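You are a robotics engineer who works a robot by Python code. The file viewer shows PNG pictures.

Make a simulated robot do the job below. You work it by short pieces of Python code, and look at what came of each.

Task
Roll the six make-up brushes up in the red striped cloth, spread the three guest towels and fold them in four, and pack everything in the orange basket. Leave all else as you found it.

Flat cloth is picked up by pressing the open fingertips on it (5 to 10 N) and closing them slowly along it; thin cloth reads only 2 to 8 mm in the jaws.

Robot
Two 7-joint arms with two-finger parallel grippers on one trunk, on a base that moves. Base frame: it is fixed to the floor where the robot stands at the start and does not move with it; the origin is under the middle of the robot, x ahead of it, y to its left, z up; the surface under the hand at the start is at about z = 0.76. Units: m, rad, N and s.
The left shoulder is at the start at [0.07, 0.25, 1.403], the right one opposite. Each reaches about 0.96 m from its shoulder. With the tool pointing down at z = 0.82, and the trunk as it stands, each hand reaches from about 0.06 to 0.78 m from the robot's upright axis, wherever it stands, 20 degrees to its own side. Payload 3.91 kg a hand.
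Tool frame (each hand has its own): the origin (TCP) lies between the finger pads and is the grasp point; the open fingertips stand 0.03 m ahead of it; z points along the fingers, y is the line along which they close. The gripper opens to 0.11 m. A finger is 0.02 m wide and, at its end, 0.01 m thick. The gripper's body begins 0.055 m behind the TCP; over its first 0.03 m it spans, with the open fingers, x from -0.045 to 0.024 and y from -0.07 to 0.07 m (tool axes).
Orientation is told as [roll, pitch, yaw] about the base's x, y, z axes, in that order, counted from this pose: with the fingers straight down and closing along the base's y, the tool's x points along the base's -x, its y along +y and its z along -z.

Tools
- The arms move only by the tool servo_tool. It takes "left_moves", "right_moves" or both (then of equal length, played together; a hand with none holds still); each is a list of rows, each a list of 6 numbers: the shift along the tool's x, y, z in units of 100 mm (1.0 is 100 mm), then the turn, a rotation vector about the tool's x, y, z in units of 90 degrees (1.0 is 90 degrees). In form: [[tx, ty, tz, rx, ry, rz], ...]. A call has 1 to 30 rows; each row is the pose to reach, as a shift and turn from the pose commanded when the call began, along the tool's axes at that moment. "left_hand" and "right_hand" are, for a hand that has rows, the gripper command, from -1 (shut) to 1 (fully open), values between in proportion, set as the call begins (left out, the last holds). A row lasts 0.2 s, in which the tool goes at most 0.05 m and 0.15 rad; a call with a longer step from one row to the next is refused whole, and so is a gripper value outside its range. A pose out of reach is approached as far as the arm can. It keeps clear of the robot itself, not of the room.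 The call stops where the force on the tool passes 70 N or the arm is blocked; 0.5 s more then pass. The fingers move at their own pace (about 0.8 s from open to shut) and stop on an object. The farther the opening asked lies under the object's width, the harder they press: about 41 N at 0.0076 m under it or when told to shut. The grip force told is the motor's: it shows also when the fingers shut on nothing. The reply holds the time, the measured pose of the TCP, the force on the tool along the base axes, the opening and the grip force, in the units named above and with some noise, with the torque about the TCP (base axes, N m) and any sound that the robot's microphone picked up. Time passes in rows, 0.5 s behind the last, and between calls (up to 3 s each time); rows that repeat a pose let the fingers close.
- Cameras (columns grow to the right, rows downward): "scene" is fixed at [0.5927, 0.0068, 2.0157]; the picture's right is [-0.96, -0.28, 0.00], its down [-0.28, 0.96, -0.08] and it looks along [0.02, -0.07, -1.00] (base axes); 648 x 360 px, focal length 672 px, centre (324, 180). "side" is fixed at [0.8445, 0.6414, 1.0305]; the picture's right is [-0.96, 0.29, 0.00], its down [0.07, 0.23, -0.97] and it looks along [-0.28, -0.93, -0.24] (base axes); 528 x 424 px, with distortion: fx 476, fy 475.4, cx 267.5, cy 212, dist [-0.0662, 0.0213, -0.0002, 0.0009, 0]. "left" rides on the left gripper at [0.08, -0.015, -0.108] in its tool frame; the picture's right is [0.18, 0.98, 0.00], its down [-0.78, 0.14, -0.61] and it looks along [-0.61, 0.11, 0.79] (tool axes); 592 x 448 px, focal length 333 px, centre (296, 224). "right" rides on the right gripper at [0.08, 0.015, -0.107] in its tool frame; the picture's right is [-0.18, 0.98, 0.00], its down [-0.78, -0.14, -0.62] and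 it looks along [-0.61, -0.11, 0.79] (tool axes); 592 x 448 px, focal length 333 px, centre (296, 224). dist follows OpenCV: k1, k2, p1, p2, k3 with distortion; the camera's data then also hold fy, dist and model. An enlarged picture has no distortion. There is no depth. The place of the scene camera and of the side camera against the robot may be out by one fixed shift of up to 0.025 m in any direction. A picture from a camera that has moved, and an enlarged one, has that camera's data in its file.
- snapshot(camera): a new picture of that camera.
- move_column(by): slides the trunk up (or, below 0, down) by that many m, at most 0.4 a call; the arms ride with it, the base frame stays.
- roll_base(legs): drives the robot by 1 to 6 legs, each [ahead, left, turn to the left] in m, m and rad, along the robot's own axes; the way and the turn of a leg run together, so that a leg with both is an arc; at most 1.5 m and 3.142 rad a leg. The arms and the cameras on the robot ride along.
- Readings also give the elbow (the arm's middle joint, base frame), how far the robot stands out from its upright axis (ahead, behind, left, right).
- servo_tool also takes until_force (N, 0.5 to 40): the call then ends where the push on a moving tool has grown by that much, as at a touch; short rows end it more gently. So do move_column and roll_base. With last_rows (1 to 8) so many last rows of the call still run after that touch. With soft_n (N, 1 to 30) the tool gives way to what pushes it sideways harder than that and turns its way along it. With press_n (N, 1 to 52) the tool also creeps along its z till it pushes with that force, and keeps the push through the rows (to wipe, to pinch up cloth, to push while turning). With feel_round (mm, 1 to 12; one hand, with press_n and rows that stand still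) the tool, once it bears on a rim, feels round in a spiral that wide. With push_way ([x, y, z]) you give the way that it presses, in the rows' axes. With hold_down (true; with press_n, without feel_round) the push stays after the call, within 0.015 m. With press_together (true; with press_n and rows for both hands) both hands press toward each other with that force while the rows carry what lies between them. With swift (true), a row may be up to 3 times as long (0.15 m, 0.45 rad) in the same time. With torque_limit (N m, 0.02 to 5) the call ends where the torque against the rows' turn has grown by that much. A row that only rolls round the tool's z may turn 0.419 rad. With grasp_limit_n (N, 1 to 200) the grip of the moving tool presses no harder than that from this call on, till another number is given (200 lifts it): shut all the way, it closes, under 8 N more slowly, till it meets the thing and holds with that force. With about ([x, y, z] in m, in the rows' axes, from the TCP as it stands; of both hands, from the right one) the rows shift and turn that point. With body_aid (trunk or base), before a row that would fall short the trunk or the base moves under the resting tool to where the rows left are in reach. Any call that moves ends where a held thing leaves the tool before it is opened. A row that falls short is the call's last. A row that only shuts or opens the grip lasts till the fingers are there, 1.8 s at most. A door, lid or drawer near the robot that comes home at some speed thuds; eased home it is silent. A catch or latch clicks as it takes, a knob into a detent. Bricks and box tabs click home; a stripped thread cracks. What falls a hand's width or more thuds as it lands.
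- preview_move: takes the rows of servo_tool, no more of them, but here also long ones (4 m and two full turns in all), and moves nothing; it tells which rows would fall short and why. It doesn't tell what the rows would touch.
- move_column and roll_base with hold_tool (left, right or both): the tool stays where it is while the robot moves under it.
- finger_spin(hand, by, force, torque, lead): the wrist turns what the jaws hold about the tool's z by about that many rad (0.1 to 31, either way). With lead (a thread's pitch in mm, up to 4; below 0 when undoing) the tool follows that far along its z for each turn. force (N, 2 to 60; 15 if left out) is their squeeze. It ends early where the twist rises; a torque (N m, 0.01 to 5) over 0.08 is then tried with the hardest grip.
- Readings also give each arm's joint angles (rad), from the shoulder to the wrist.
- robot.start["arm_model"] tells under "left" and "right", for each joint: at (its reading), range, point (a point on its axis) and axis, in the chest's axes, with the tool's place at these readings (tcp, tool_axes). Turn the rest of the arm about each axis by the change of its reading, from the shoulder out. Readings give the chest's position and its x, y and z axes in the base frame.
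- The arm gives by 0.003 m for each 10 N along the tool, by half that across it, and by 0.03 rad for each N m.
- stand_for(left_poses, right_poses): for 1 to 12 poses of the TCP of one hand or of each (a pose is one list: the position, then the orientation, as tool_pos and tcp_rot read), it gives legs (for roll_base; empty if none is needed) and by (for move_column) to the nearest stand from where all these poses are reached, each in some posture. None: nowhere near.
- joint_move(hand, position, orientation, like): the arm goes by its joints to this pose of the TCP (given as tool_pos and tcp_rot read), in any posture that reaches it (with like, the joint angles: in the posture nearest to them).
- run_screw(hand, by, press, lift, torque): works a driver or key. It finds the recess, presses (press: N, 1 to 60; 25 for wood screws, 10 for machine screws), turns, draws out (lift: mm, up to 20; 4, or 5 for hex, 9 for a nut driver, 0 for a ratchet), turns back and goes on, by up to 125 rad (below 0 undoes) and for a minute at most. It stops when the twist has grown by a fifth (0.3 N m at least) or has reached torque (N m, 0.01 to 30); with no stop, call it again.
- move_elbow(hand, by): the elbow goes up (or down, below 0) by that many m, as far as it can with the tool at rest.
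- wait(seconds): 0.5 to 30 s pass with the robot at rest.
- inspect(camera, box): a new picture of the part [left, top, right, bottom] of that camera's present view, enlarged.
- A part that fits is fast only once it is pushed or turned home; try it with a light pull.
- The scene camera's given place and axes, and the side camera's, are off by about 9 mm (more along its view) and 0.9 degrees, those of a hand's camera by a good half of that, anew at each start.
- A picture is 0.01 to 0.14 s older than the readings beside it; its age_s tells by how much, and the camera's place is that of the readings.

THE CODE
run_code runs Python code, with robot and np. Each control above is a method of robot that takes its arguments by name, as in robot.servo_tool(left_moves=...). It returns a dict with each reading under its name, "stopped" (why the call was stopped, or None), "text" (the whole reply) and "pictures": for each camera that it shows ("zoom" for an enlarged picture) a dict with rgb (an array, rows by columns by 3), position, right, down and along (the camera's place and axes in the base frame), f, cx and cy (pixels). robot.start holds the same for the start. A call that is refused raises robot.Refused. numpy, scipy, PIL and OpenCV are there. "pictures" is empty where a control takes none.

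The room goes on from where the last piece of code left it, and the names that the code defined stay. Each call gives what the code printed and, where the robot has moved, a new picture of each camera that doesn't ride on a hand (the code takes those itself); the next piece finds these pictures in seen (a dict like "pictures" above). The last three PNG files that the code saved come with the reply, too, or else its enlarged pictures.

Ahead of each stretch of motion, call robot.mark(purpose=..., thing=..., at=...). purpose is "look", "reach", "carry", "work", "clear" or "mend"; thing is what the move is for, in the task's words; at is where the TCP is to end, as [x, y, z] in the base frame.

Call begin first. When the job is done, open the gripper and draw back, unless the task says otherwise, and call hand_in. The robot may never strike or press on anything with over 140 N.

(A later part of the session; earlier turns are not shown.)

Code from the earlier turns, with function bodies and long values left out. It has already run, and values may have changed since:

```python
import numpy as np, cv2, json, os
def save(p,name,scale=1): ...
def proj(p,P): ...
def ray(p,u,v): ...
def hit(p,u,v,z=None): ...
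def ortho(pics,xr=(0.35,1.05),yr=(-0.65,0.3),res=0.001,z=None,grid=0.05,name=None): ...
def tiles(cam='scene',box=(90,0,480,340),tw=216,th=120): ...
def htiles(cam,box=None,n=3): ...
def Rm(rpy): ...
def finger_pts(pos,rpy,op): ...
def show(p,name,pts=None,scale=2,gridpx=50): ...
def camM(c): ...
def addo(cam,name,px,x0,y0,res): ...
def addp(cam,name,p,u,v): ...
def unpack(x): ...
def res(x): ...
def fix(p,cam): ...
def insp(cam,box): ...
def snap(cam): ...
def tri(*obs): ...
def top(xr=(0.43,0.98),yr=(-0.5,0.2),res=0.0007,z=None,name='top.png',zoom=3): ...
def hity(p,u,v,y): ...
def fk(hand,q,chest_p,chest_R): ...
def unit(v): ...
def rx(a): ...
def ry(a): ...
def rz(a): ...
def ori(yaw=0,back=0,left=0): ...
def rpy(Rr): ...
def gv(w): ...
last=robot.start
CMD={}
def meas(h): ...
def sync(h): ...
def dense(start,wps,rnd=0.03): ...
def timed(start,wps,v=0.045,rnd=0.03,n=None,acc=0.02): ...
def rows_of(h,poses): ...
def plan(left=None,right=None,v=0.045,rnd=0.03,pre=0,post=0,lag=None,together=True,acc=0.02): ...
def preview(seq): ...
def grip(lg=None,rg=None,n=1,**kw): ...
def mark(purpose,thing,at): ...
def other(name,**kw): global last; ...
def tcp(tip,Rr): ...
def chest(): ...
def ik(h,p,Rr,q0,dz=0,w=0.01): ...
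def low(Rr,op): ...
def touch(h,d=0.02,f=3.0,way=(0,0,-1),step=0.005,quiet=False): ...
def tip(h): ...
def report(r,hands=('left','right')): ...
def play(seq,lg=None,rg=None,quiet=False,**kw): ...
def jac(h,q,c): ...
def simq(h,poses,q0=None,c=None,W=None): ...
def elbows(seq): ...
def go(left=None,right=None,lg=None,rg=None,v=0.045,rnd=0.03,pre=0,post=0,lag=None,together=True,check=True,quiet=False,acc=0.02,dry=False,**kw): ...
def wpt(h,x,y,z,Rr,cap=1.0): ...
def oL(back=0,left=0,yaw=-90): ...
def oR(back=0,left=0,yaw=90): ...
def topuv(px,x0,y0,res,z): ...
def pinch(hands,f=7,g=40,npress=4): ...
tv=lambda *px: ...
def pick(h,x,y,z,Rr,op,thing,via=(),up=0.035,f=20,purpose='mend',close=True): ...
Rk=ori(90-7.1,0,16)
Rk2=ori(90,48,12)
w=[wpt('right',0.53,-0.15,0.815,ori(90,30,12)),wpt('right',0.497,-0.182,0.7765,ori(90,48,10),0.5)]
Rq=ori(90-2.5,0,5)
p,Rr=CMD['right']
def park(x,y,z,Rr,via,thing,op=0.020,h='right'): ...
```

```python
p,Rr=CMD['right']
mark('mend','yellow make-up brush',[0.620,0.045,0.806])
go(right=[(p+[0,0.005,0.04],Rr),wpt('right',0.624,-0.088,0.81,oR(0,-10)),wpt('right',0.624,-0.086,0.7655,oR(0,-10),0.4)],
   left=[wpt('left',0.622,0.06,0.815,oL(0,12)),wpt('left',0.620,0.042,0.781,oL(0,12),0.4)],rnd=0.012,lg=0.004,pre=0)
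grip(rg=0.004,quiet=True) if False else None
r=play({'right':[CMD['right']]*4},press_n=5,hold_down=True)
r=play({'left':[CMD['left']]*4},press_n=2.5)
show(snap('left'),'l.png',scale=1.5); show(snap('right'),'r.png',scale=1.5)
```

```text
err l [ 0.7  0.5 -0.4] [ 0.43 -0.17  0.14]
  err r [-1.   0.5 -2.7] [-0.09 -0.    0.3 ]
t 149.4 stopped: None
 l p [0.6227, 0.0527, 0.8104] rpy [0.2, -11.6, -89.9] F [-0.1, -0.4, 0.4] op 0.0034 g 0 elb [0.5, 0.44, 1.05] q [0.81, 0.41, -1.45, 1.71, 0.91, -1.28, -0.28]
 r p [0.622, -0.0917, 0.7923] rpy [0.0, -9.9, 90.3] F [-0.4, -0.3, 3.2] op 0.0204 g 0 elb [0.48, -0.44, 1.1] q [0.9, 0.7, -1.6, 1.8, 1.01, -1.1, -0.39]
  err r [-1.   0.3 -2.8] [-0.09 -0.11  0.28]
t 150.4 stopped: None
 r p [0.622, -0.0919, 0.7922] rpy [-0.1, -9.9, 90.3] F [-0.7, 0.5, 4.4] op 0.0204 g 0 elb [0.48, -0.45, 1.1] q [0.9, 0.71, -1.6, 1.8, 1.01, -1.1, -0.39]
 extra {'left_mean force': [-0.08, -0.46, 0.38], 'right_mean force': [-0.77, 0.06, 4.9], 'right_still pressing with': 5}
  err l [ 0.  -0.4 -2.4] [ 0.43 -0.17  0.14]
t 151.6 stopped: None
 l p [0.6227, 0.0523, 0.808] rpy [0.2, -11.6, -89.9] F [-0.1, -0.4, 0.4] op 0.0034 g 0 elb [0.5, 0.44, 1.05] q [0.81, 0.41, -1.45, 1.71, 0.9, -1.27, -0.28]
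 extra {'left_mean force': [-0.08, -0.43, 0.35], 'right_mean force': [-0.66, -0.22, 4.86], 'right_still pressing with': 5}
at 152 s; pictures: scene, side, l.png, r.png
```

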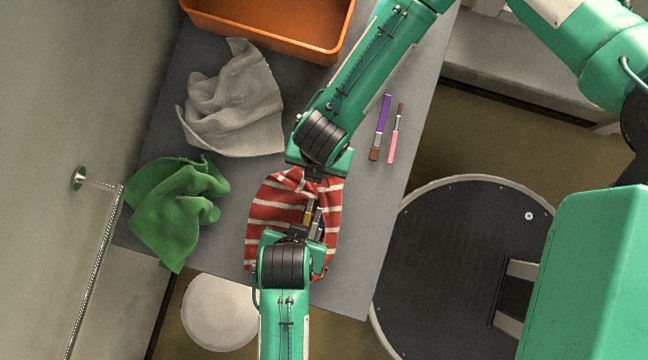

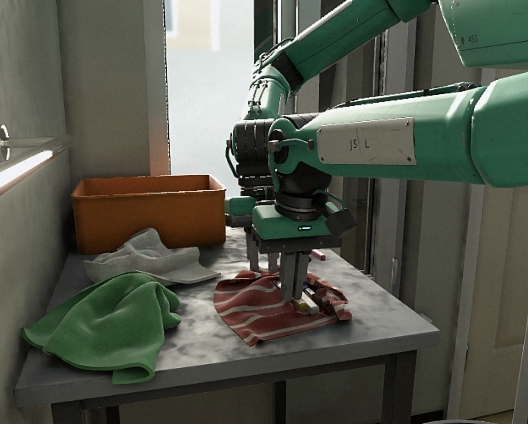

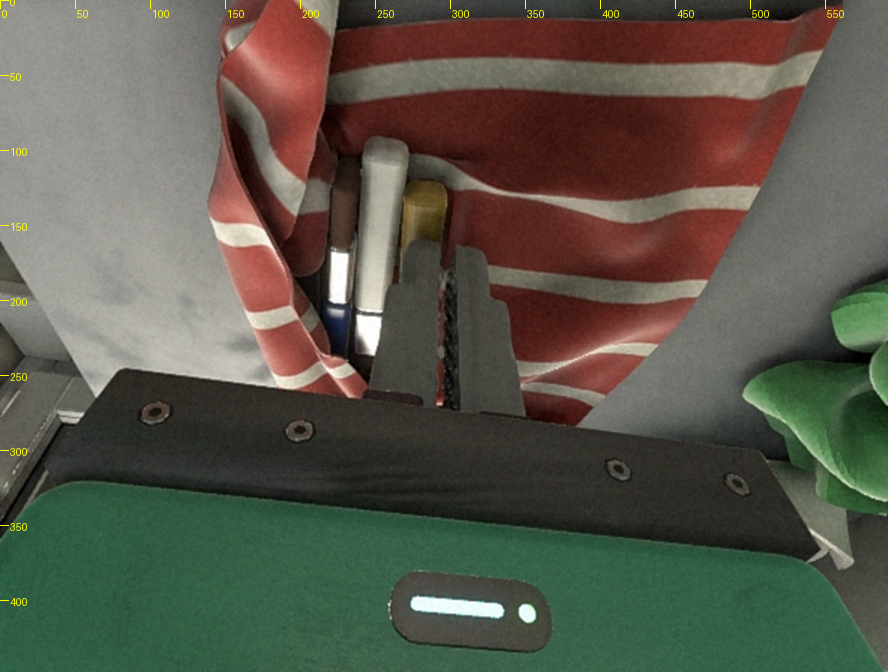

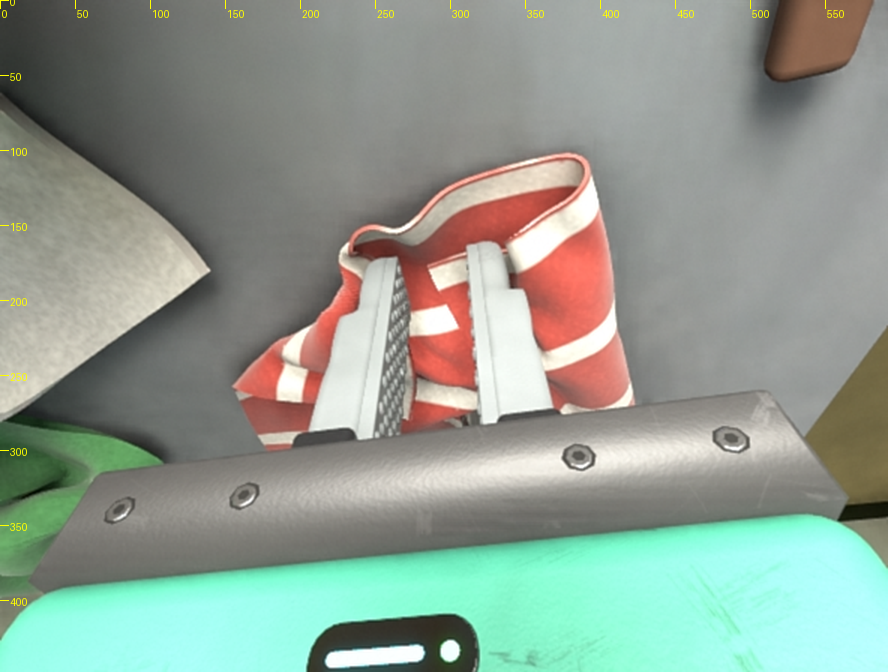

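```python
touch('left',0.009,f=2.0,step=0.003)
p,Rr=CMD['left']; print(tip('left'))
mark('mend','yellow make-up brush',p+[0.010,0.040,0])
seq={'left':[(p,Rr)]+[(p+np.array([0.010,0.040,0])*(i+1)/8,Rr) for i in range(8)]}
play(seq,press_n=3)
show(snap('left'),'l.png',scale=1.5); show(snap('right'),'r.png',scale=1.5); _=top((0.54,0.68),(-0.09,0.11),0.0002,0.772,zoom=6)
```

```text
err l [ 0.1 -0.2  4. ] [0. 0. 0.]
t 153.1 stopped: stopped in row 3 (left hand): the force on the tool changed by as much as was asked; the commanded pose now lies on the row's line, as far along as the tool got
 l p [0.6228, 0.0521, 0.803] rpy [0.2, -11.6, -89.9] F [-0.1, -0.5, 0.8] op 0.0034 g 0 elb [0.5, 0.44, 1.04] q [0.8, 0.4, -1.46, 1.7, 0.9, -1.27, -0.29]
 extra {'right_still pressing with': 5}
[0.62290081 0.04608133 0.77361011]
  err l [ 0.3 -1.3 -0.3] [-0.23 -0.11  0.02]
t 155.3 stopped: None
 l p [0.6331, 0.0908, 0.8027] rpy [0.3, -11.8, -89.9] F [0.1, -1.5, 6.1] op 0.0034 g 0 elb [0.49, 0.47, 1.05] q [0.8, 0.49, -1.44, 1.72, 0.93, -1.24, -0.35]
 extra {'right_still pressing with': 5}
at 158 s; pictures: scene, side, l.png, r.png, top.png
```

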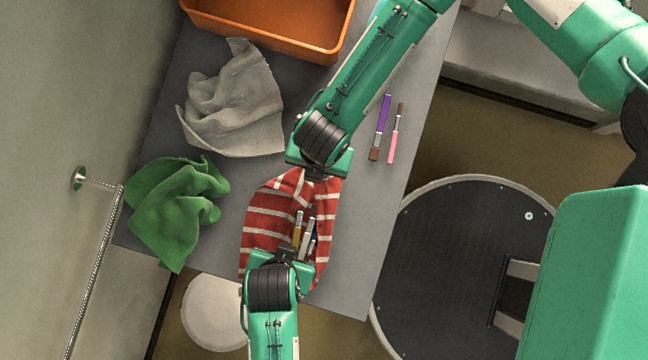

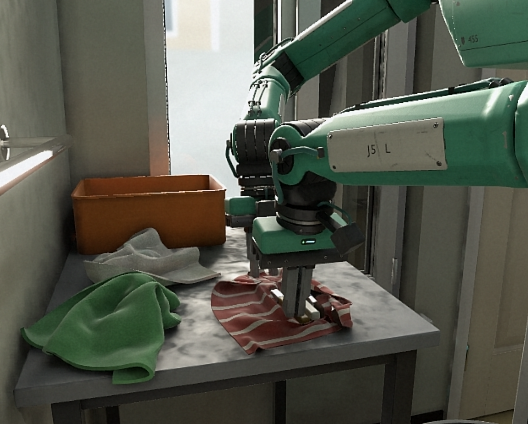

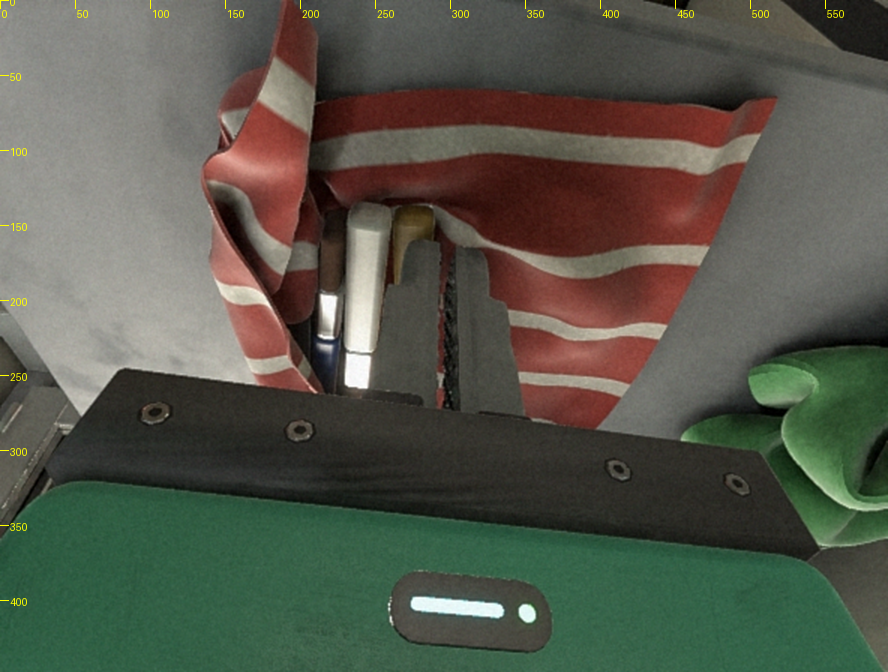

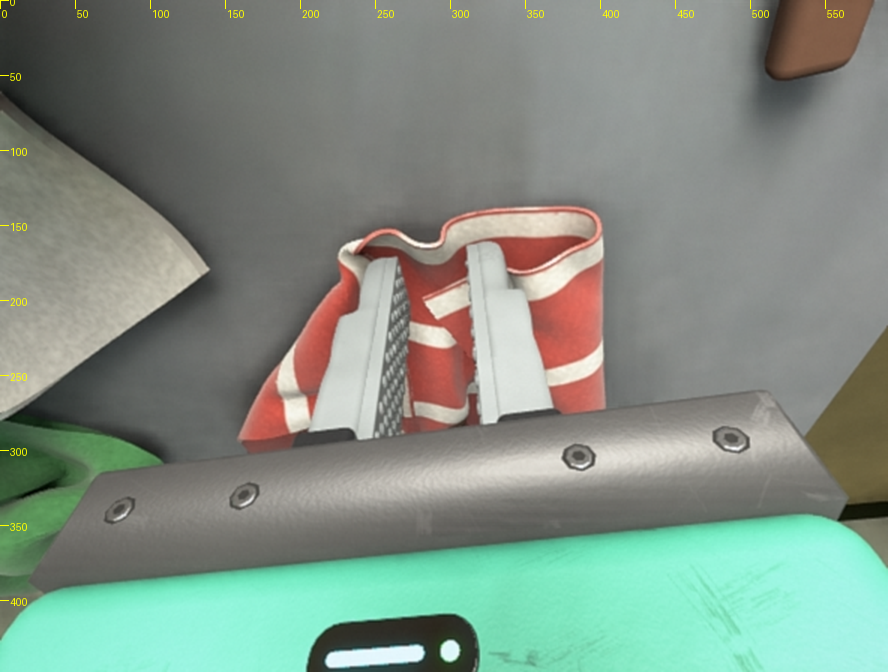

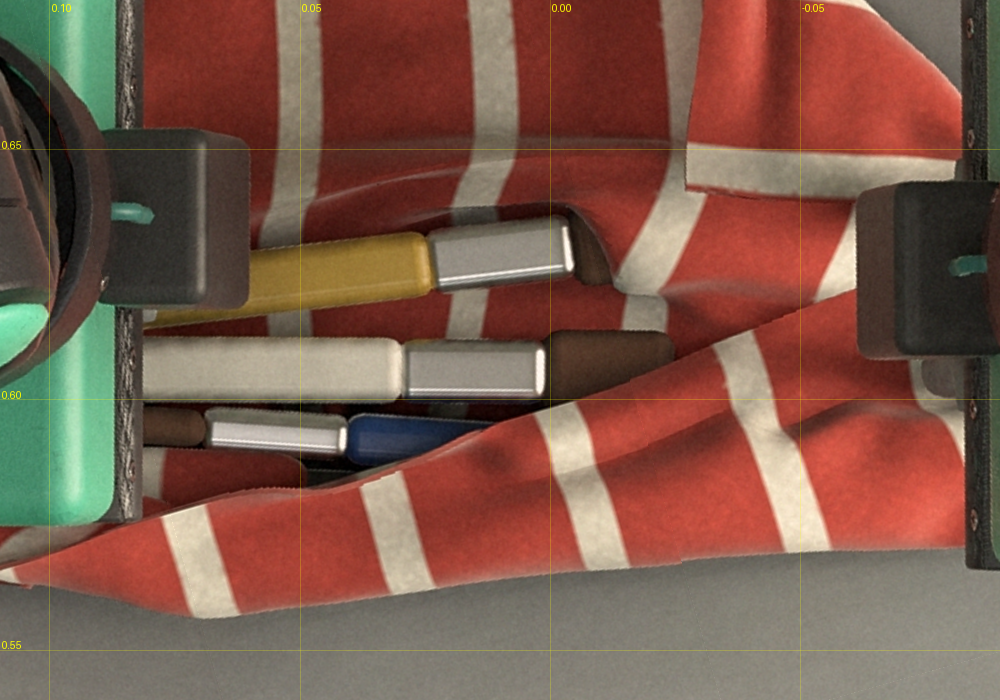

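```python
p,Rr=CMD['left']
mark('mend','yellow make-up brush',p+[0.006,0.026,0])
seq={'left':[(p+np.array([0.006,0.026,0])*(i+1)/6,Rr) for i in range(6)]}
play(seq,press_n=3)
show(snap('left'),'l.png',scale=1.5); show(snap('right'),'r.png',scale=1.5); _=top((0.54,0.68),(-0.09,0.11),0.0002,0.772,zoom=6)
```

```text
err l [ 0.2  1.4 -3.7] [ 0.23  0.11 -0.02]
t 159.6 stopped: None
 l p [0.6393, 0.1182, 0.799] rpy [0.2, -11.6, -89.9] F [-0.2, -0.6, 0.4] op 0.0034 g 0 elb [0.49, 0.49, 1.06] q [0.8, 0.54, -1.43, 1.72, 0.95, -1.22, -0.39]
 extra {'right_still pressing with': 5}
at 160 s; pictures: scene, side, l.png, r.png, top.png
```

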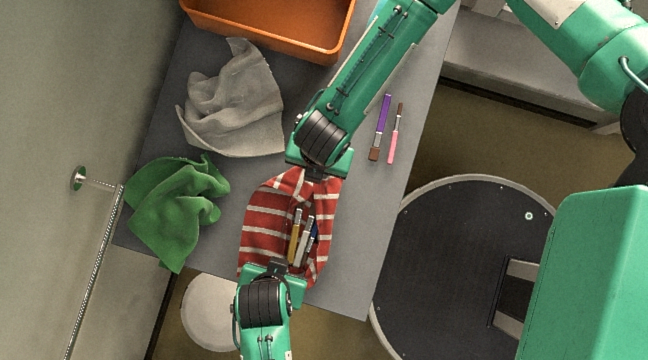

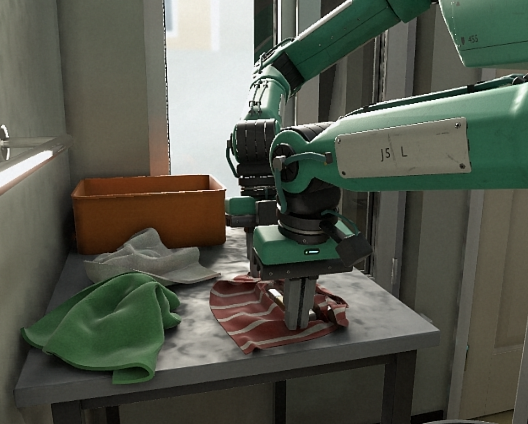

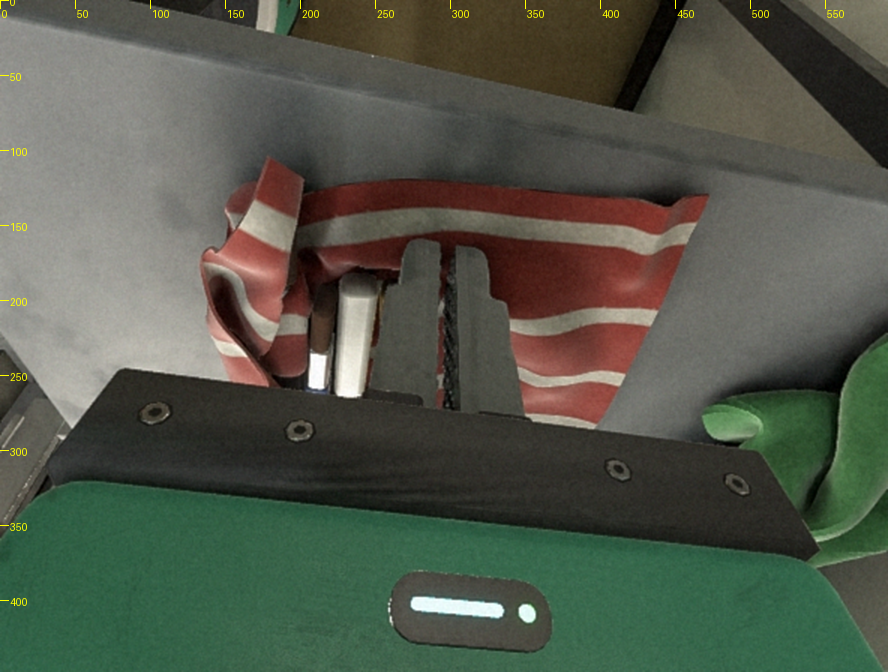

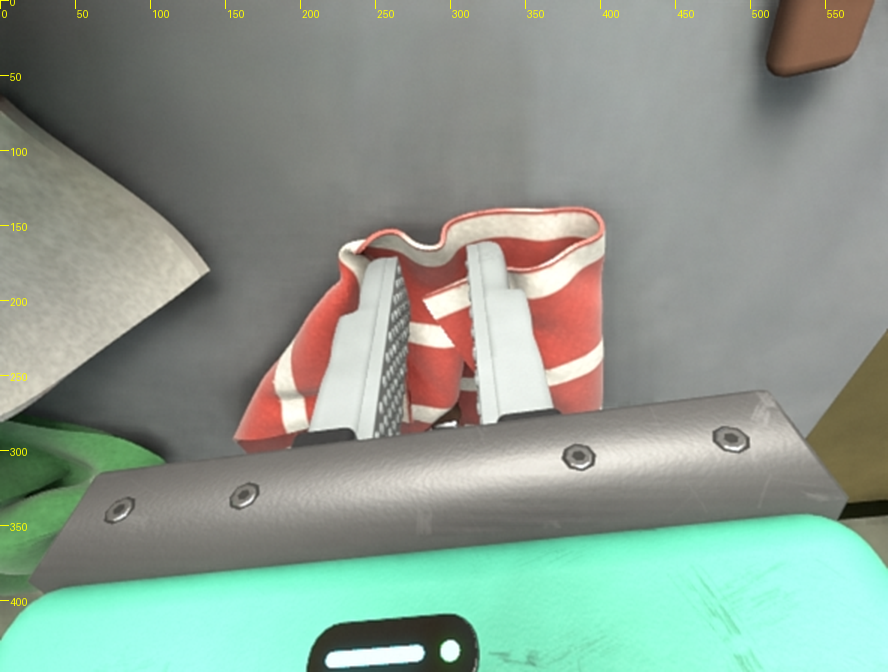

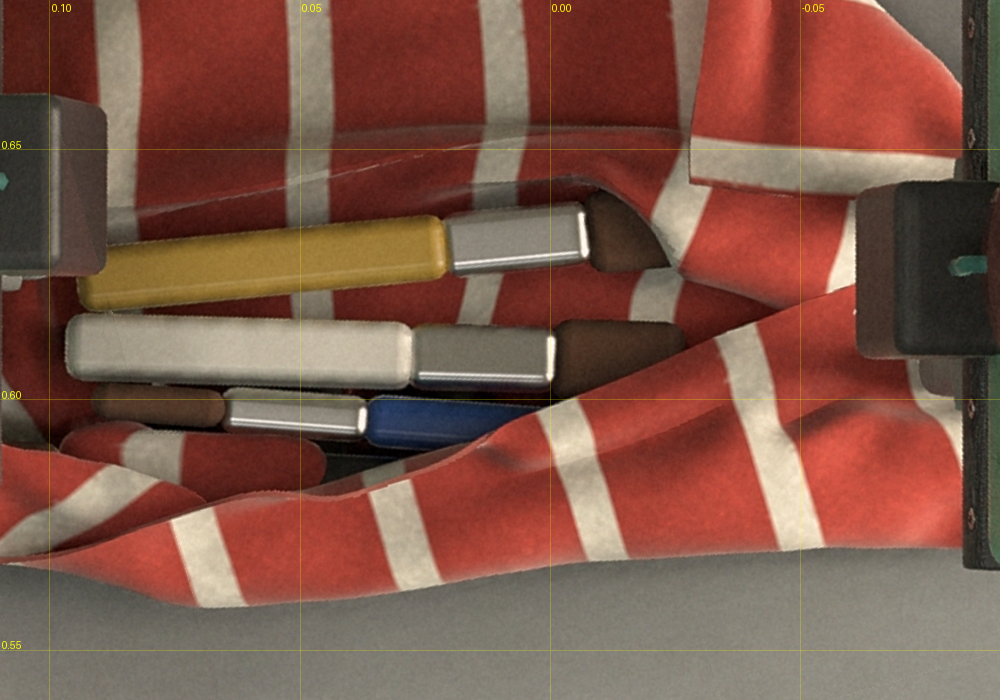

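```python
pL,RLc=CMD['left']; sync('right'); pR,RRc=CMD['right']
Ry_=ori(90+5,0,0)
g=wpt('right',0.6322,0.017,0.7665,Ry_,0.4)
mark('mend','yellow make-up brush',g[0])
go(left=[(pL+[0,0.01,0.035],RLc),wpt('left',0.60,0.185,0.82,oL(0,15))],right=[(pR+[0,0,0.04],RRc),(g[0]+[0,-0.005,0.035],Ry_),g],rg=0.017,rnd=0.015)
grip(rg=0,grasp_limit_n=20)
p,Rr=CMD['right']
go(right=[(p+[-0.002,0.022,0.006],Rr,0.4),(p+[-0.002,0.028,0.035],Rr,0.6)],rnd=0.01)
show(snap('right'),'r.png',scale=1.5); show(insp('side',[220,200,380,328]),'z.png')
```

```text
err l [-0.7 -1.2  0.1] [-0.01  0.11 -0.04]
  err r [-0.4 -0.2 -1.1] [-0.02  0.17  0.11]
t 162.2 stopped: None
 l p [0.6013, 0.1956, 0.8496] rpy [-0.1, -15.0, -90.0] F [-0.2, -0.4, 0.4] op 0.0034 g 0 elb [0.44, 0.57, 1.1] q [0.78, 0.8, -1.38, 1.98, 1.03, -1.19, -0.43]
 r p [0.6308, 0.0158, 0.7954] rpy [0.2, 0.0, 95.1] F [0.0, -0.5, -0.1] op 0.0165 g 0 elb [0.54, -0.33, 1.08] q [0.96, 0.38, -1.65, 1.66, 0.96, -1.34, -0.29]
  err r [ 0.  -0.3 -0.3] [-0.14  0.28  0.11]
t 163.0 stopped: None
 r p [0.6308, 0.0155, 0.7951] rpy [0.3, 0.1, 95.1] F [-0.6, -0.6, 0.1] op 0.0126 g 18 elb [0.54, -0.33, 1.08] q [0.96, 0.38, -1.65, 1.65, 0.97, -1.34, -0.29]
 extra {'left_mean force': [-0.07, -0.46, 0.46], 'right_mean force': [-0.31, -0.58, 0.18]}
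  err r [-0.1 -0.5 -0. ] [-0.14  0.28 -0.  ]
t 165.0 stopped: None
 r p [0.6287, 0.043, 0.8301] rpy [0.3, 0.1, 95.0] F [-0.4, -0.4, -0.2] op 0.0123 g 19 elb [0.55, -0.31, 1.09] q [0.99, 0.34, -1.62, 1.69, 1.0, -1.41, -0.25]
at 165 s; pictures: scene, side, r.png, z.png
```

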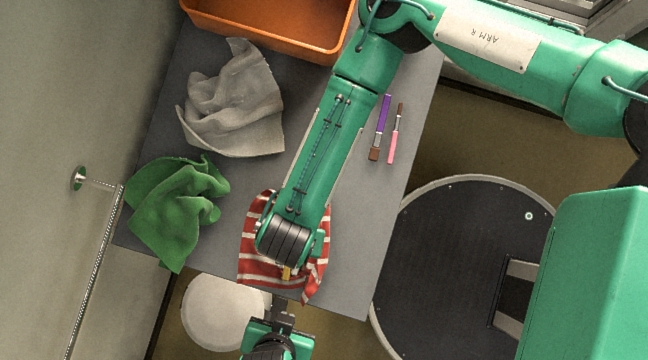

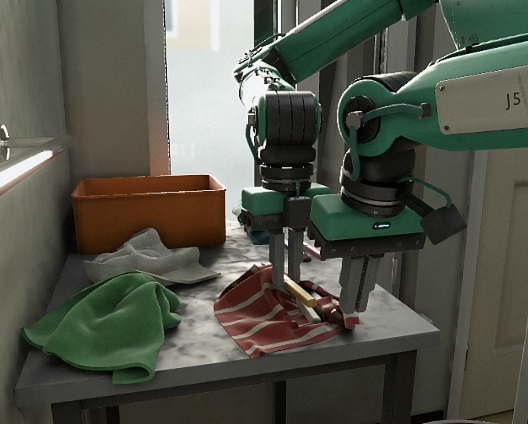

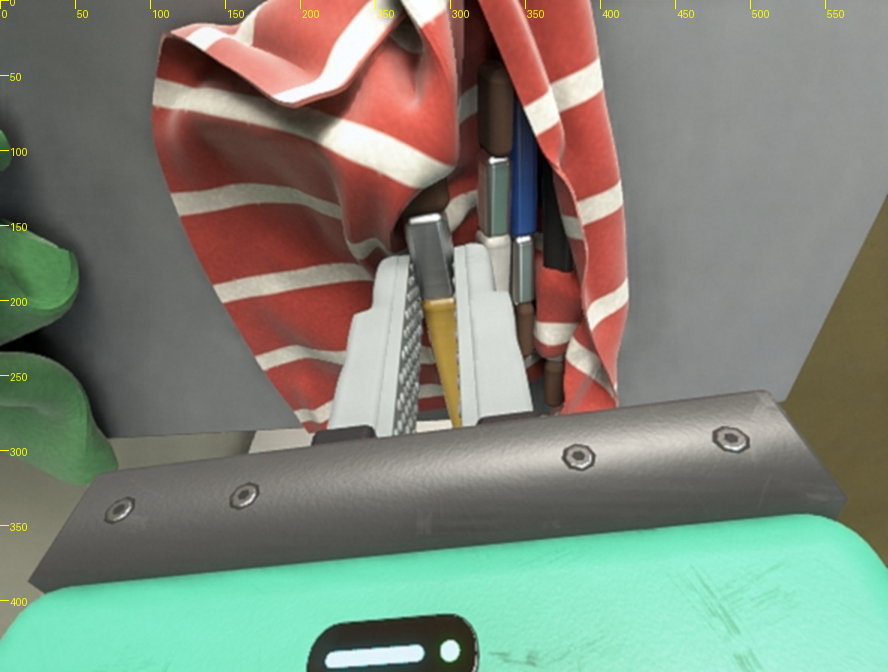

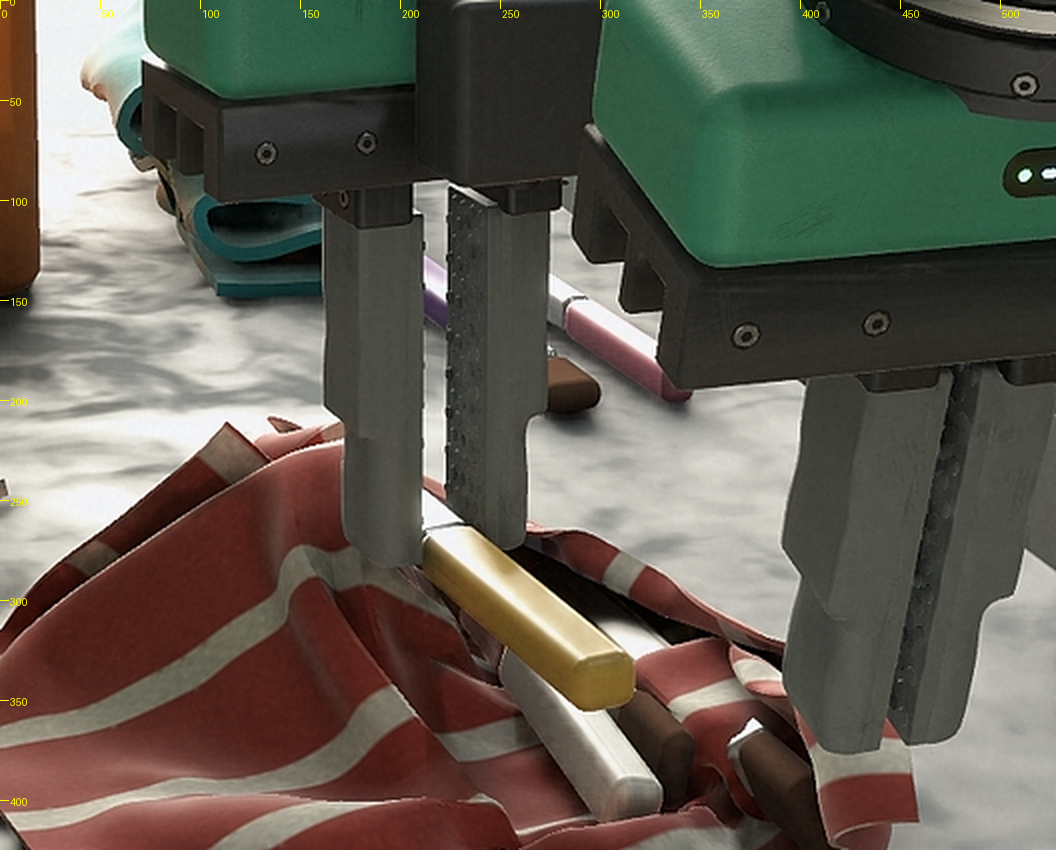

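```python
RLh=ori(-85,0,40)
g=wpt('left',0.6243,0.099,0.800,RLh,0.4)
mark('mend','yellow make-up brush',g[0])
go(left=[wpt('left',0.621,0.135,0.83,RLh),g],lg=0.030,rnd=0.015)
show(snap('left'),'l.png',scale=1.5); show(insp('side',[220,200,380,328]),'z.png')
```

```text
err l [ 0.  -0.1  0.2] [ 0.05  0.01 -0.11]
t 167.3 stopped: None
 l p [0.6263, 0.1222, 0.8237] rpy [-4.2, -39.8, -83.6] F [-0.1, -0.7, 0.4] op 0.0305 g 0 elb [0.43, 0.55, 1.06] q [0.66, 0.71, -1.29, 1.78, 1.31, -0.8, -0.67]
at 167 s; pictures: scene, side, l.png, z.png
```

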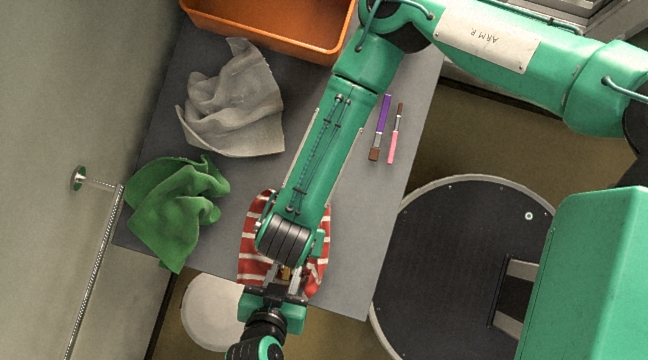

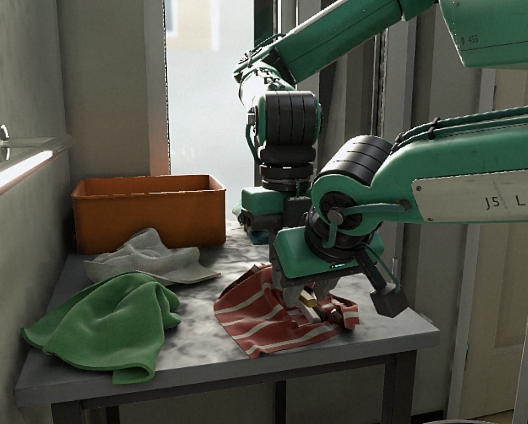

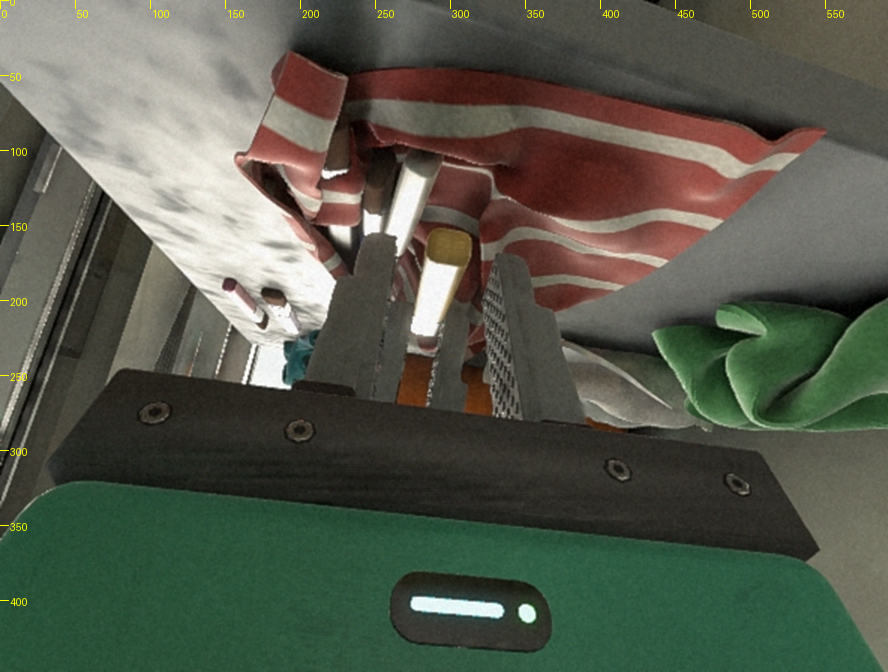

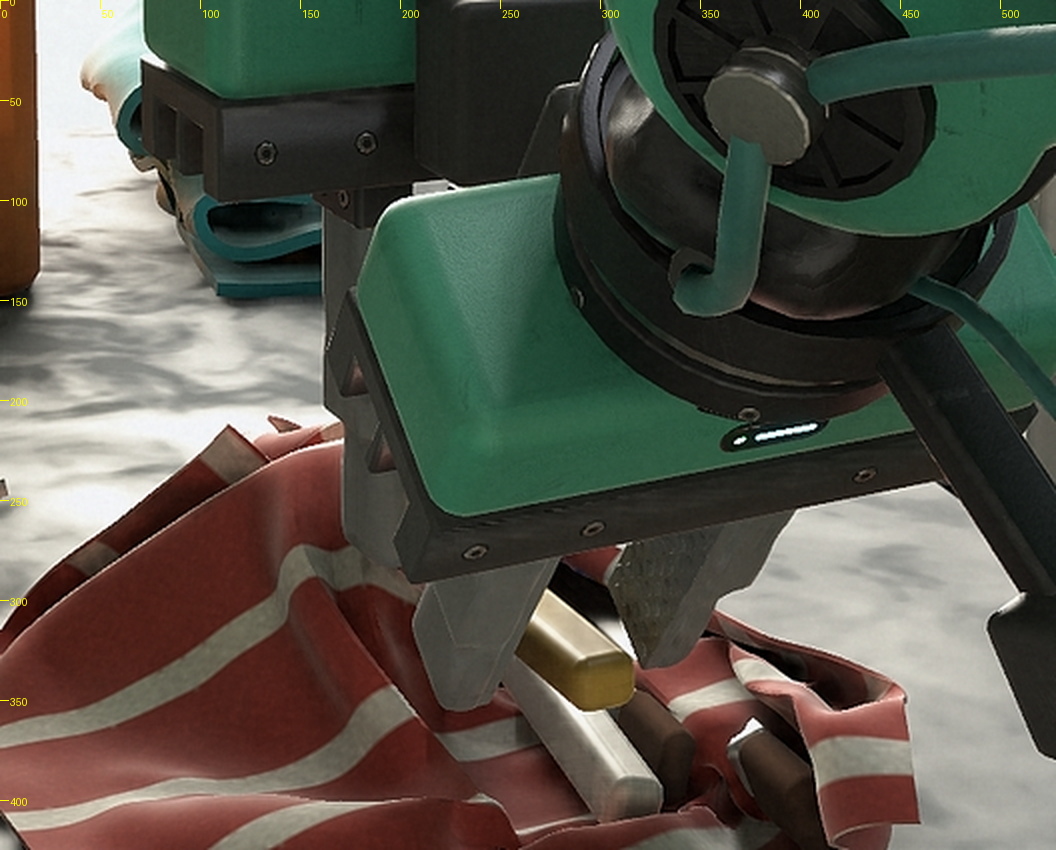

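```python
grip(lg=0,grasp_limit_n=30)
grip(rg=0.020,quiet=True)
pR,RRc=CMD['right']; pL,RLc=CMD['left']
mark('mend','red striped cloth',[0.63,-0.07,0.86])
go(right=[(pR+[0,-0.005,0.03],RRc),wpt('right',0.63,-0.075,0.84,oR(0,-12))],left=[(pL+[0,-0.004,-0.016],RLc)],rnd=0.015,lag={'left':2})
show(snap('right'),'r.png',scale=1.5); _=top((0.54,0.74),(-0.10,0.13),0.0002,0.78,zoom=6)
```

```text
err l [0.4 0.  0.3] [-0.07  0.08  0.1 ]
t 169.2 stopped: None
 l p [0.6267, 0.1222, 0.824] rpy [-4.3, -39.9, -83.3] F [-0.3, -1.5, 0.4] op 0.0120 g 24 elb [0.43, 0.55, 1.06] q [0.66, 0.71, -1.29, 1.78, 1.31, -0.8, -0.67]
 extra {'left_mean force': [-0.2, -0.8, 0.43], 'right_mean force': [-0.12, -0.02, -0.14]}
  err l [ 0.  -0.5 -0.4] [-0.15  0.25 -0.33]
  err r [ 0.6 -0.2 -0.3] [-0.08  0.11 -0.08]
t 172.0 stopped: None
 l p [0.6267, 0.1177, 0.8076] rpy [-4.5, -39.9, -83.6] F [0.1, -0.5, 0.4] op 0.0120 g 24 elb [0.43, 0.54, 1.05] q [0.65, 0.69, -1.3, 1.74, 1.32, -0.79, -0.7]
 r p [0.6296, -0.0824, 0.869] rpy [0.1, -11.9, 89.9] F [-0.6, -0.2, 0.2] op 0.0204 g 0 elb [0.49, -0.46, 1.13] q [0.97, 0.74, -1.52, 1.93, 1.1, -1.2, -0.37]
at 172 s; pictures: scene, side, r.png, top.png
```

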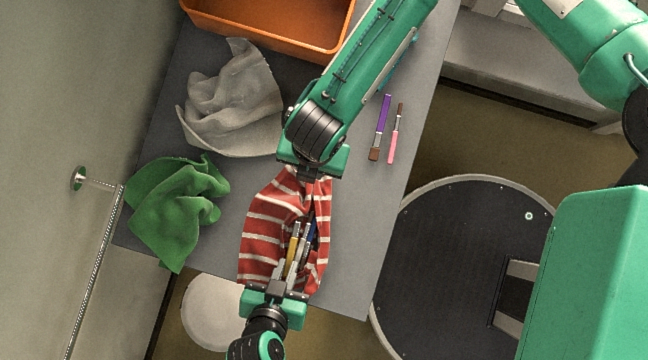

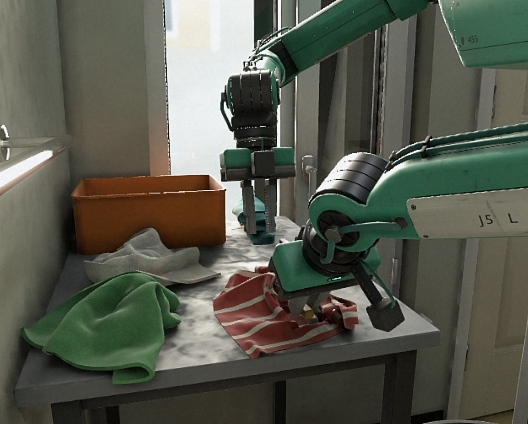

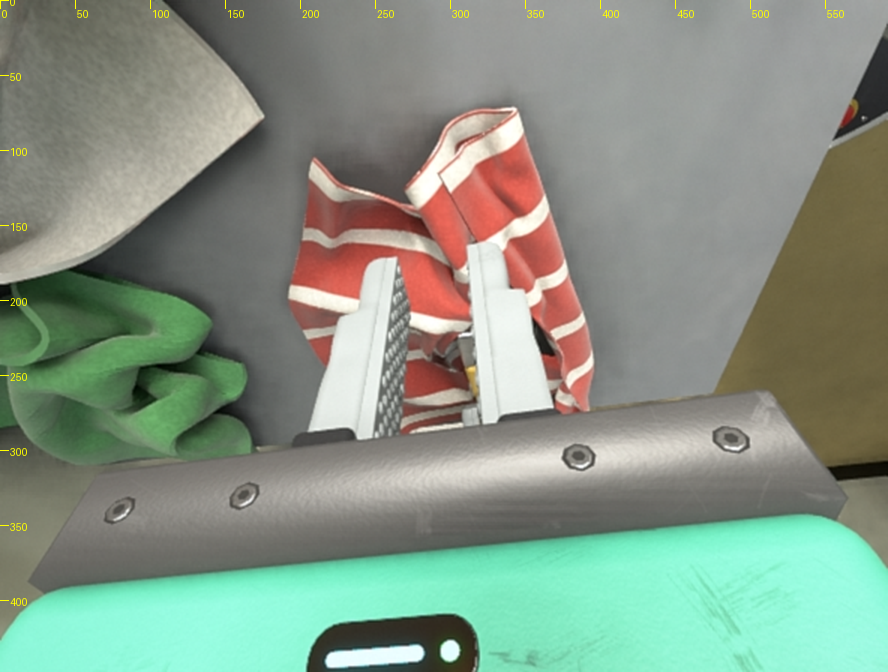

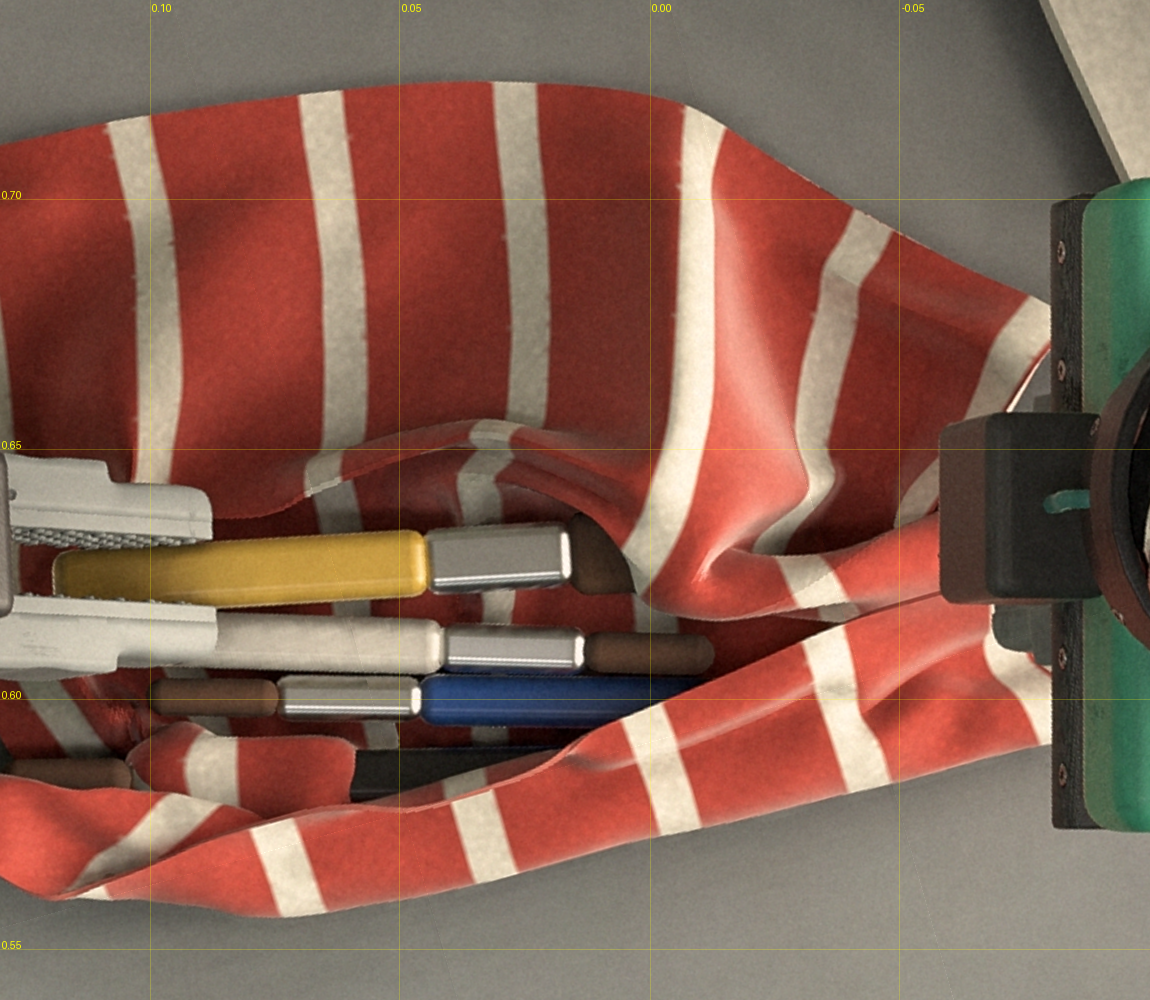

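```python
mark('mend','red striped cloth',[0.636,-0.05,0.795])
go(right=[wpt('right',0.637,-0.048,0.80,oR(0,-12)),wpt('right',0.637,-0.046,0.7655,oR(0,-12),0.3)],rnd=0.01,quiet=True)
play({'right':[CMD['right']]*4},press_n=8,hold_down=True)
pL,RLc=CMD['left']
mark('mend','yellow make-up brush',pL+[-0.003,0.04,0.004])
r=play({'left':[(pL+np.array([-0.003,0.036,0.004])*(i+1)/8,RLc) for i in range(8)]},until_force=6)
show(snap('left'),'l.png',scale=1.5); _=top((0.54,0.74),(-0.10,0.15),0.0002,0.78,zoom=6)
```

```text
err r [ 0.4  0.1 -1.6] [-0.08  0.22 -0.06]
t 174.3 stopped: None
 r p [0.6353, -0.0526, 0.7934] rpy [0.2, -11.9, 89.9] F [-0.9, -1.1, 7.8] op 0.0207 g 0 elb [0.49, -0.42, 1.09] q [0.88, 0.62, -1.55, 1.74, 1.02, -1.11, -0.39]
 extra {'left_mean force': [0.01, -0.83, 0.44], 'right_mean force': [-0.88, -0.71, 5.15], 'right_still pressing with': 8}
  err l [  0.3 -11.   -1.4] [ 0.03  0.18 -0.26]
t 176.4 stopped: stopped in row 8 (left hand): the force on the tool changed by as much as was asked; the commanded pose now lies on the row's line, as far along as the tool got
 l p [0.624, 0.1427, 0.8102] rpy [-4.4, -39.8, -83.6] F [0.1, -2.8, 0.5] op 0.0120 g 24 elb [0.42, 0.56, 1.06] q [0.64, 0.74, -1.28, 1.76, 1.36, -0.78, -0.75]
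 extra {'right_still pressing with': 8}
at 176 s; pictures: scene, side, l.png, top.png
```

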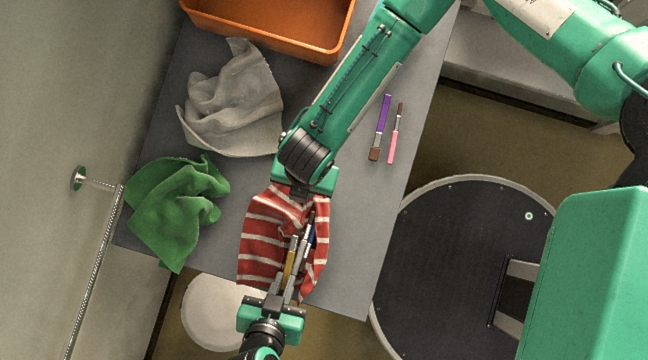

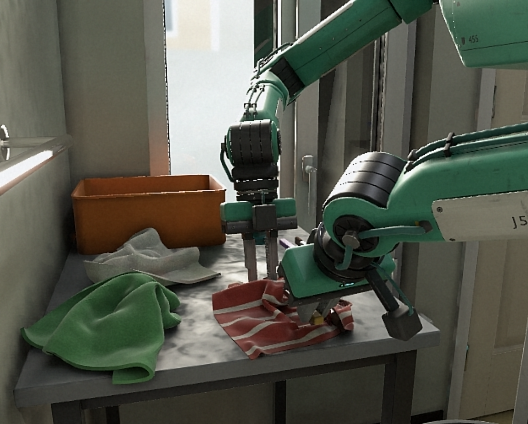

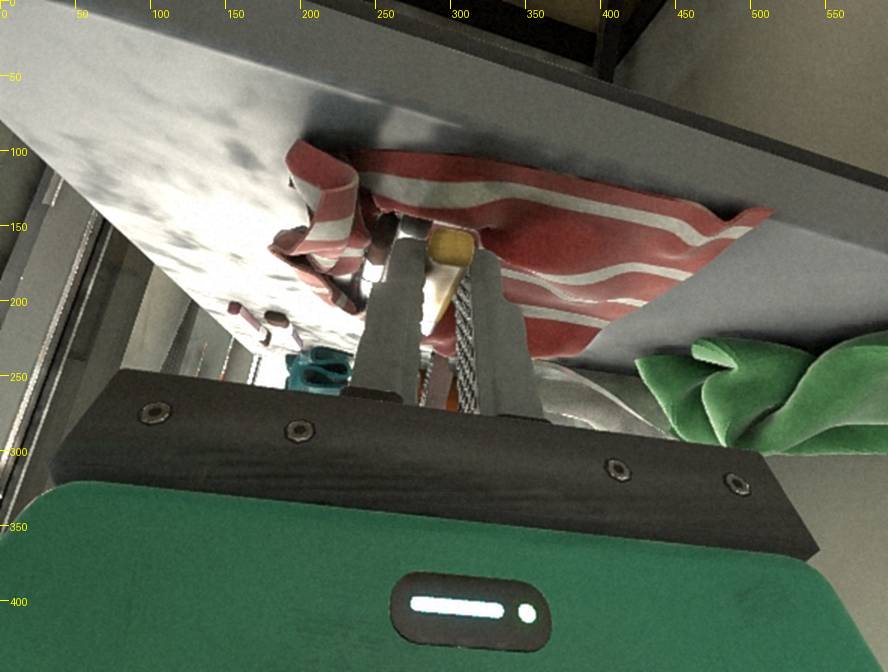

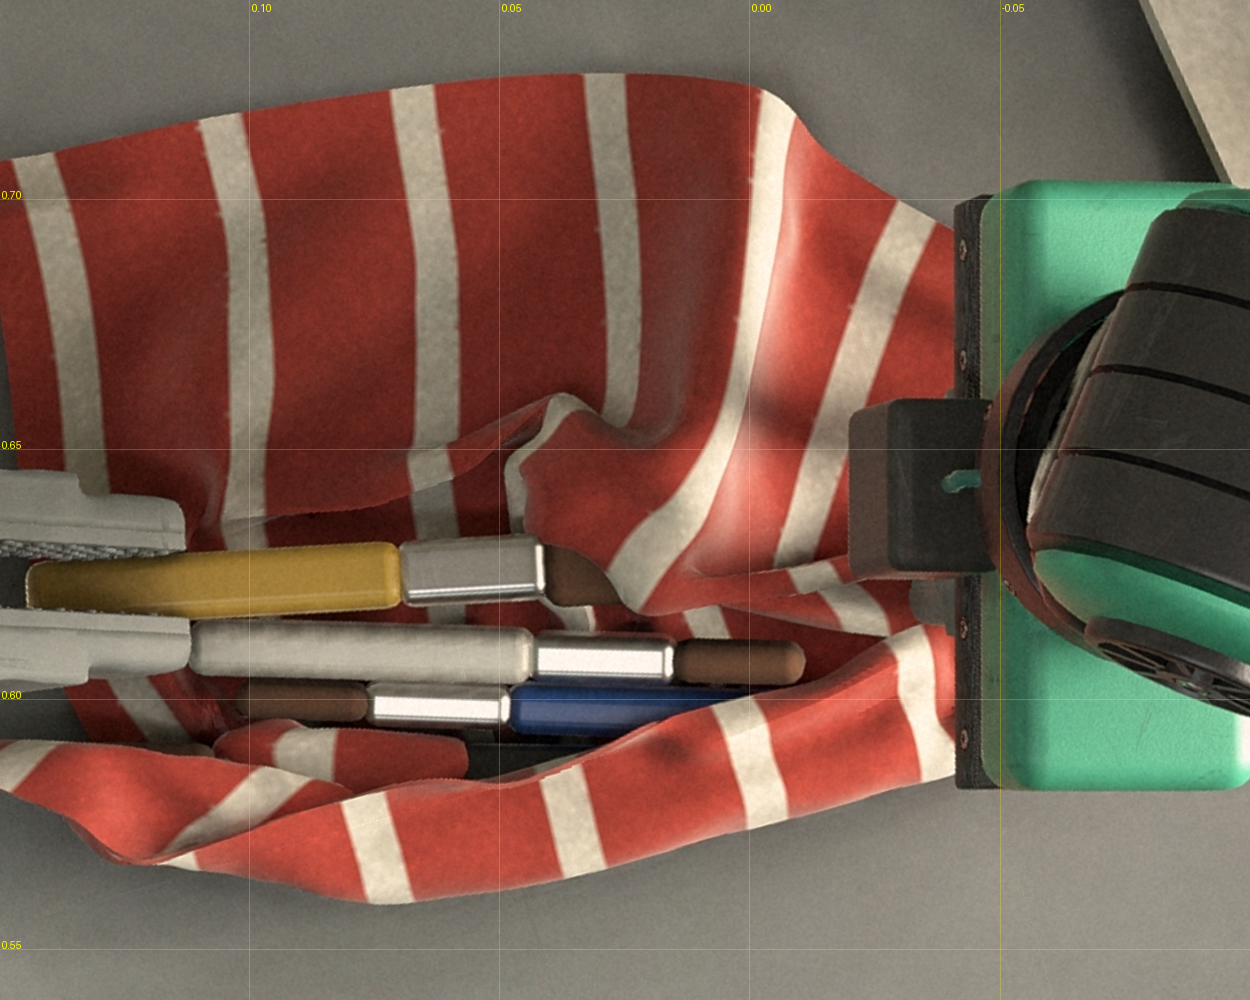

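```python
show(insp('scene',[280,180,334,210]),'z.png'); show(snap('right'),'r.png',scale=1.5); show(insp('left',[260,190,340,250]),'l.png',scale=1.5)
print(last['right_contact_force'],last['left_contact_force'],last['left_torque'])
```

```text
[-0.2, 2.6, 8.3] [0.1, -2.8, 0.5] [0.16, 0.01, 0.0]
at 176 s; pictures: z.png, r.png, l.png
```

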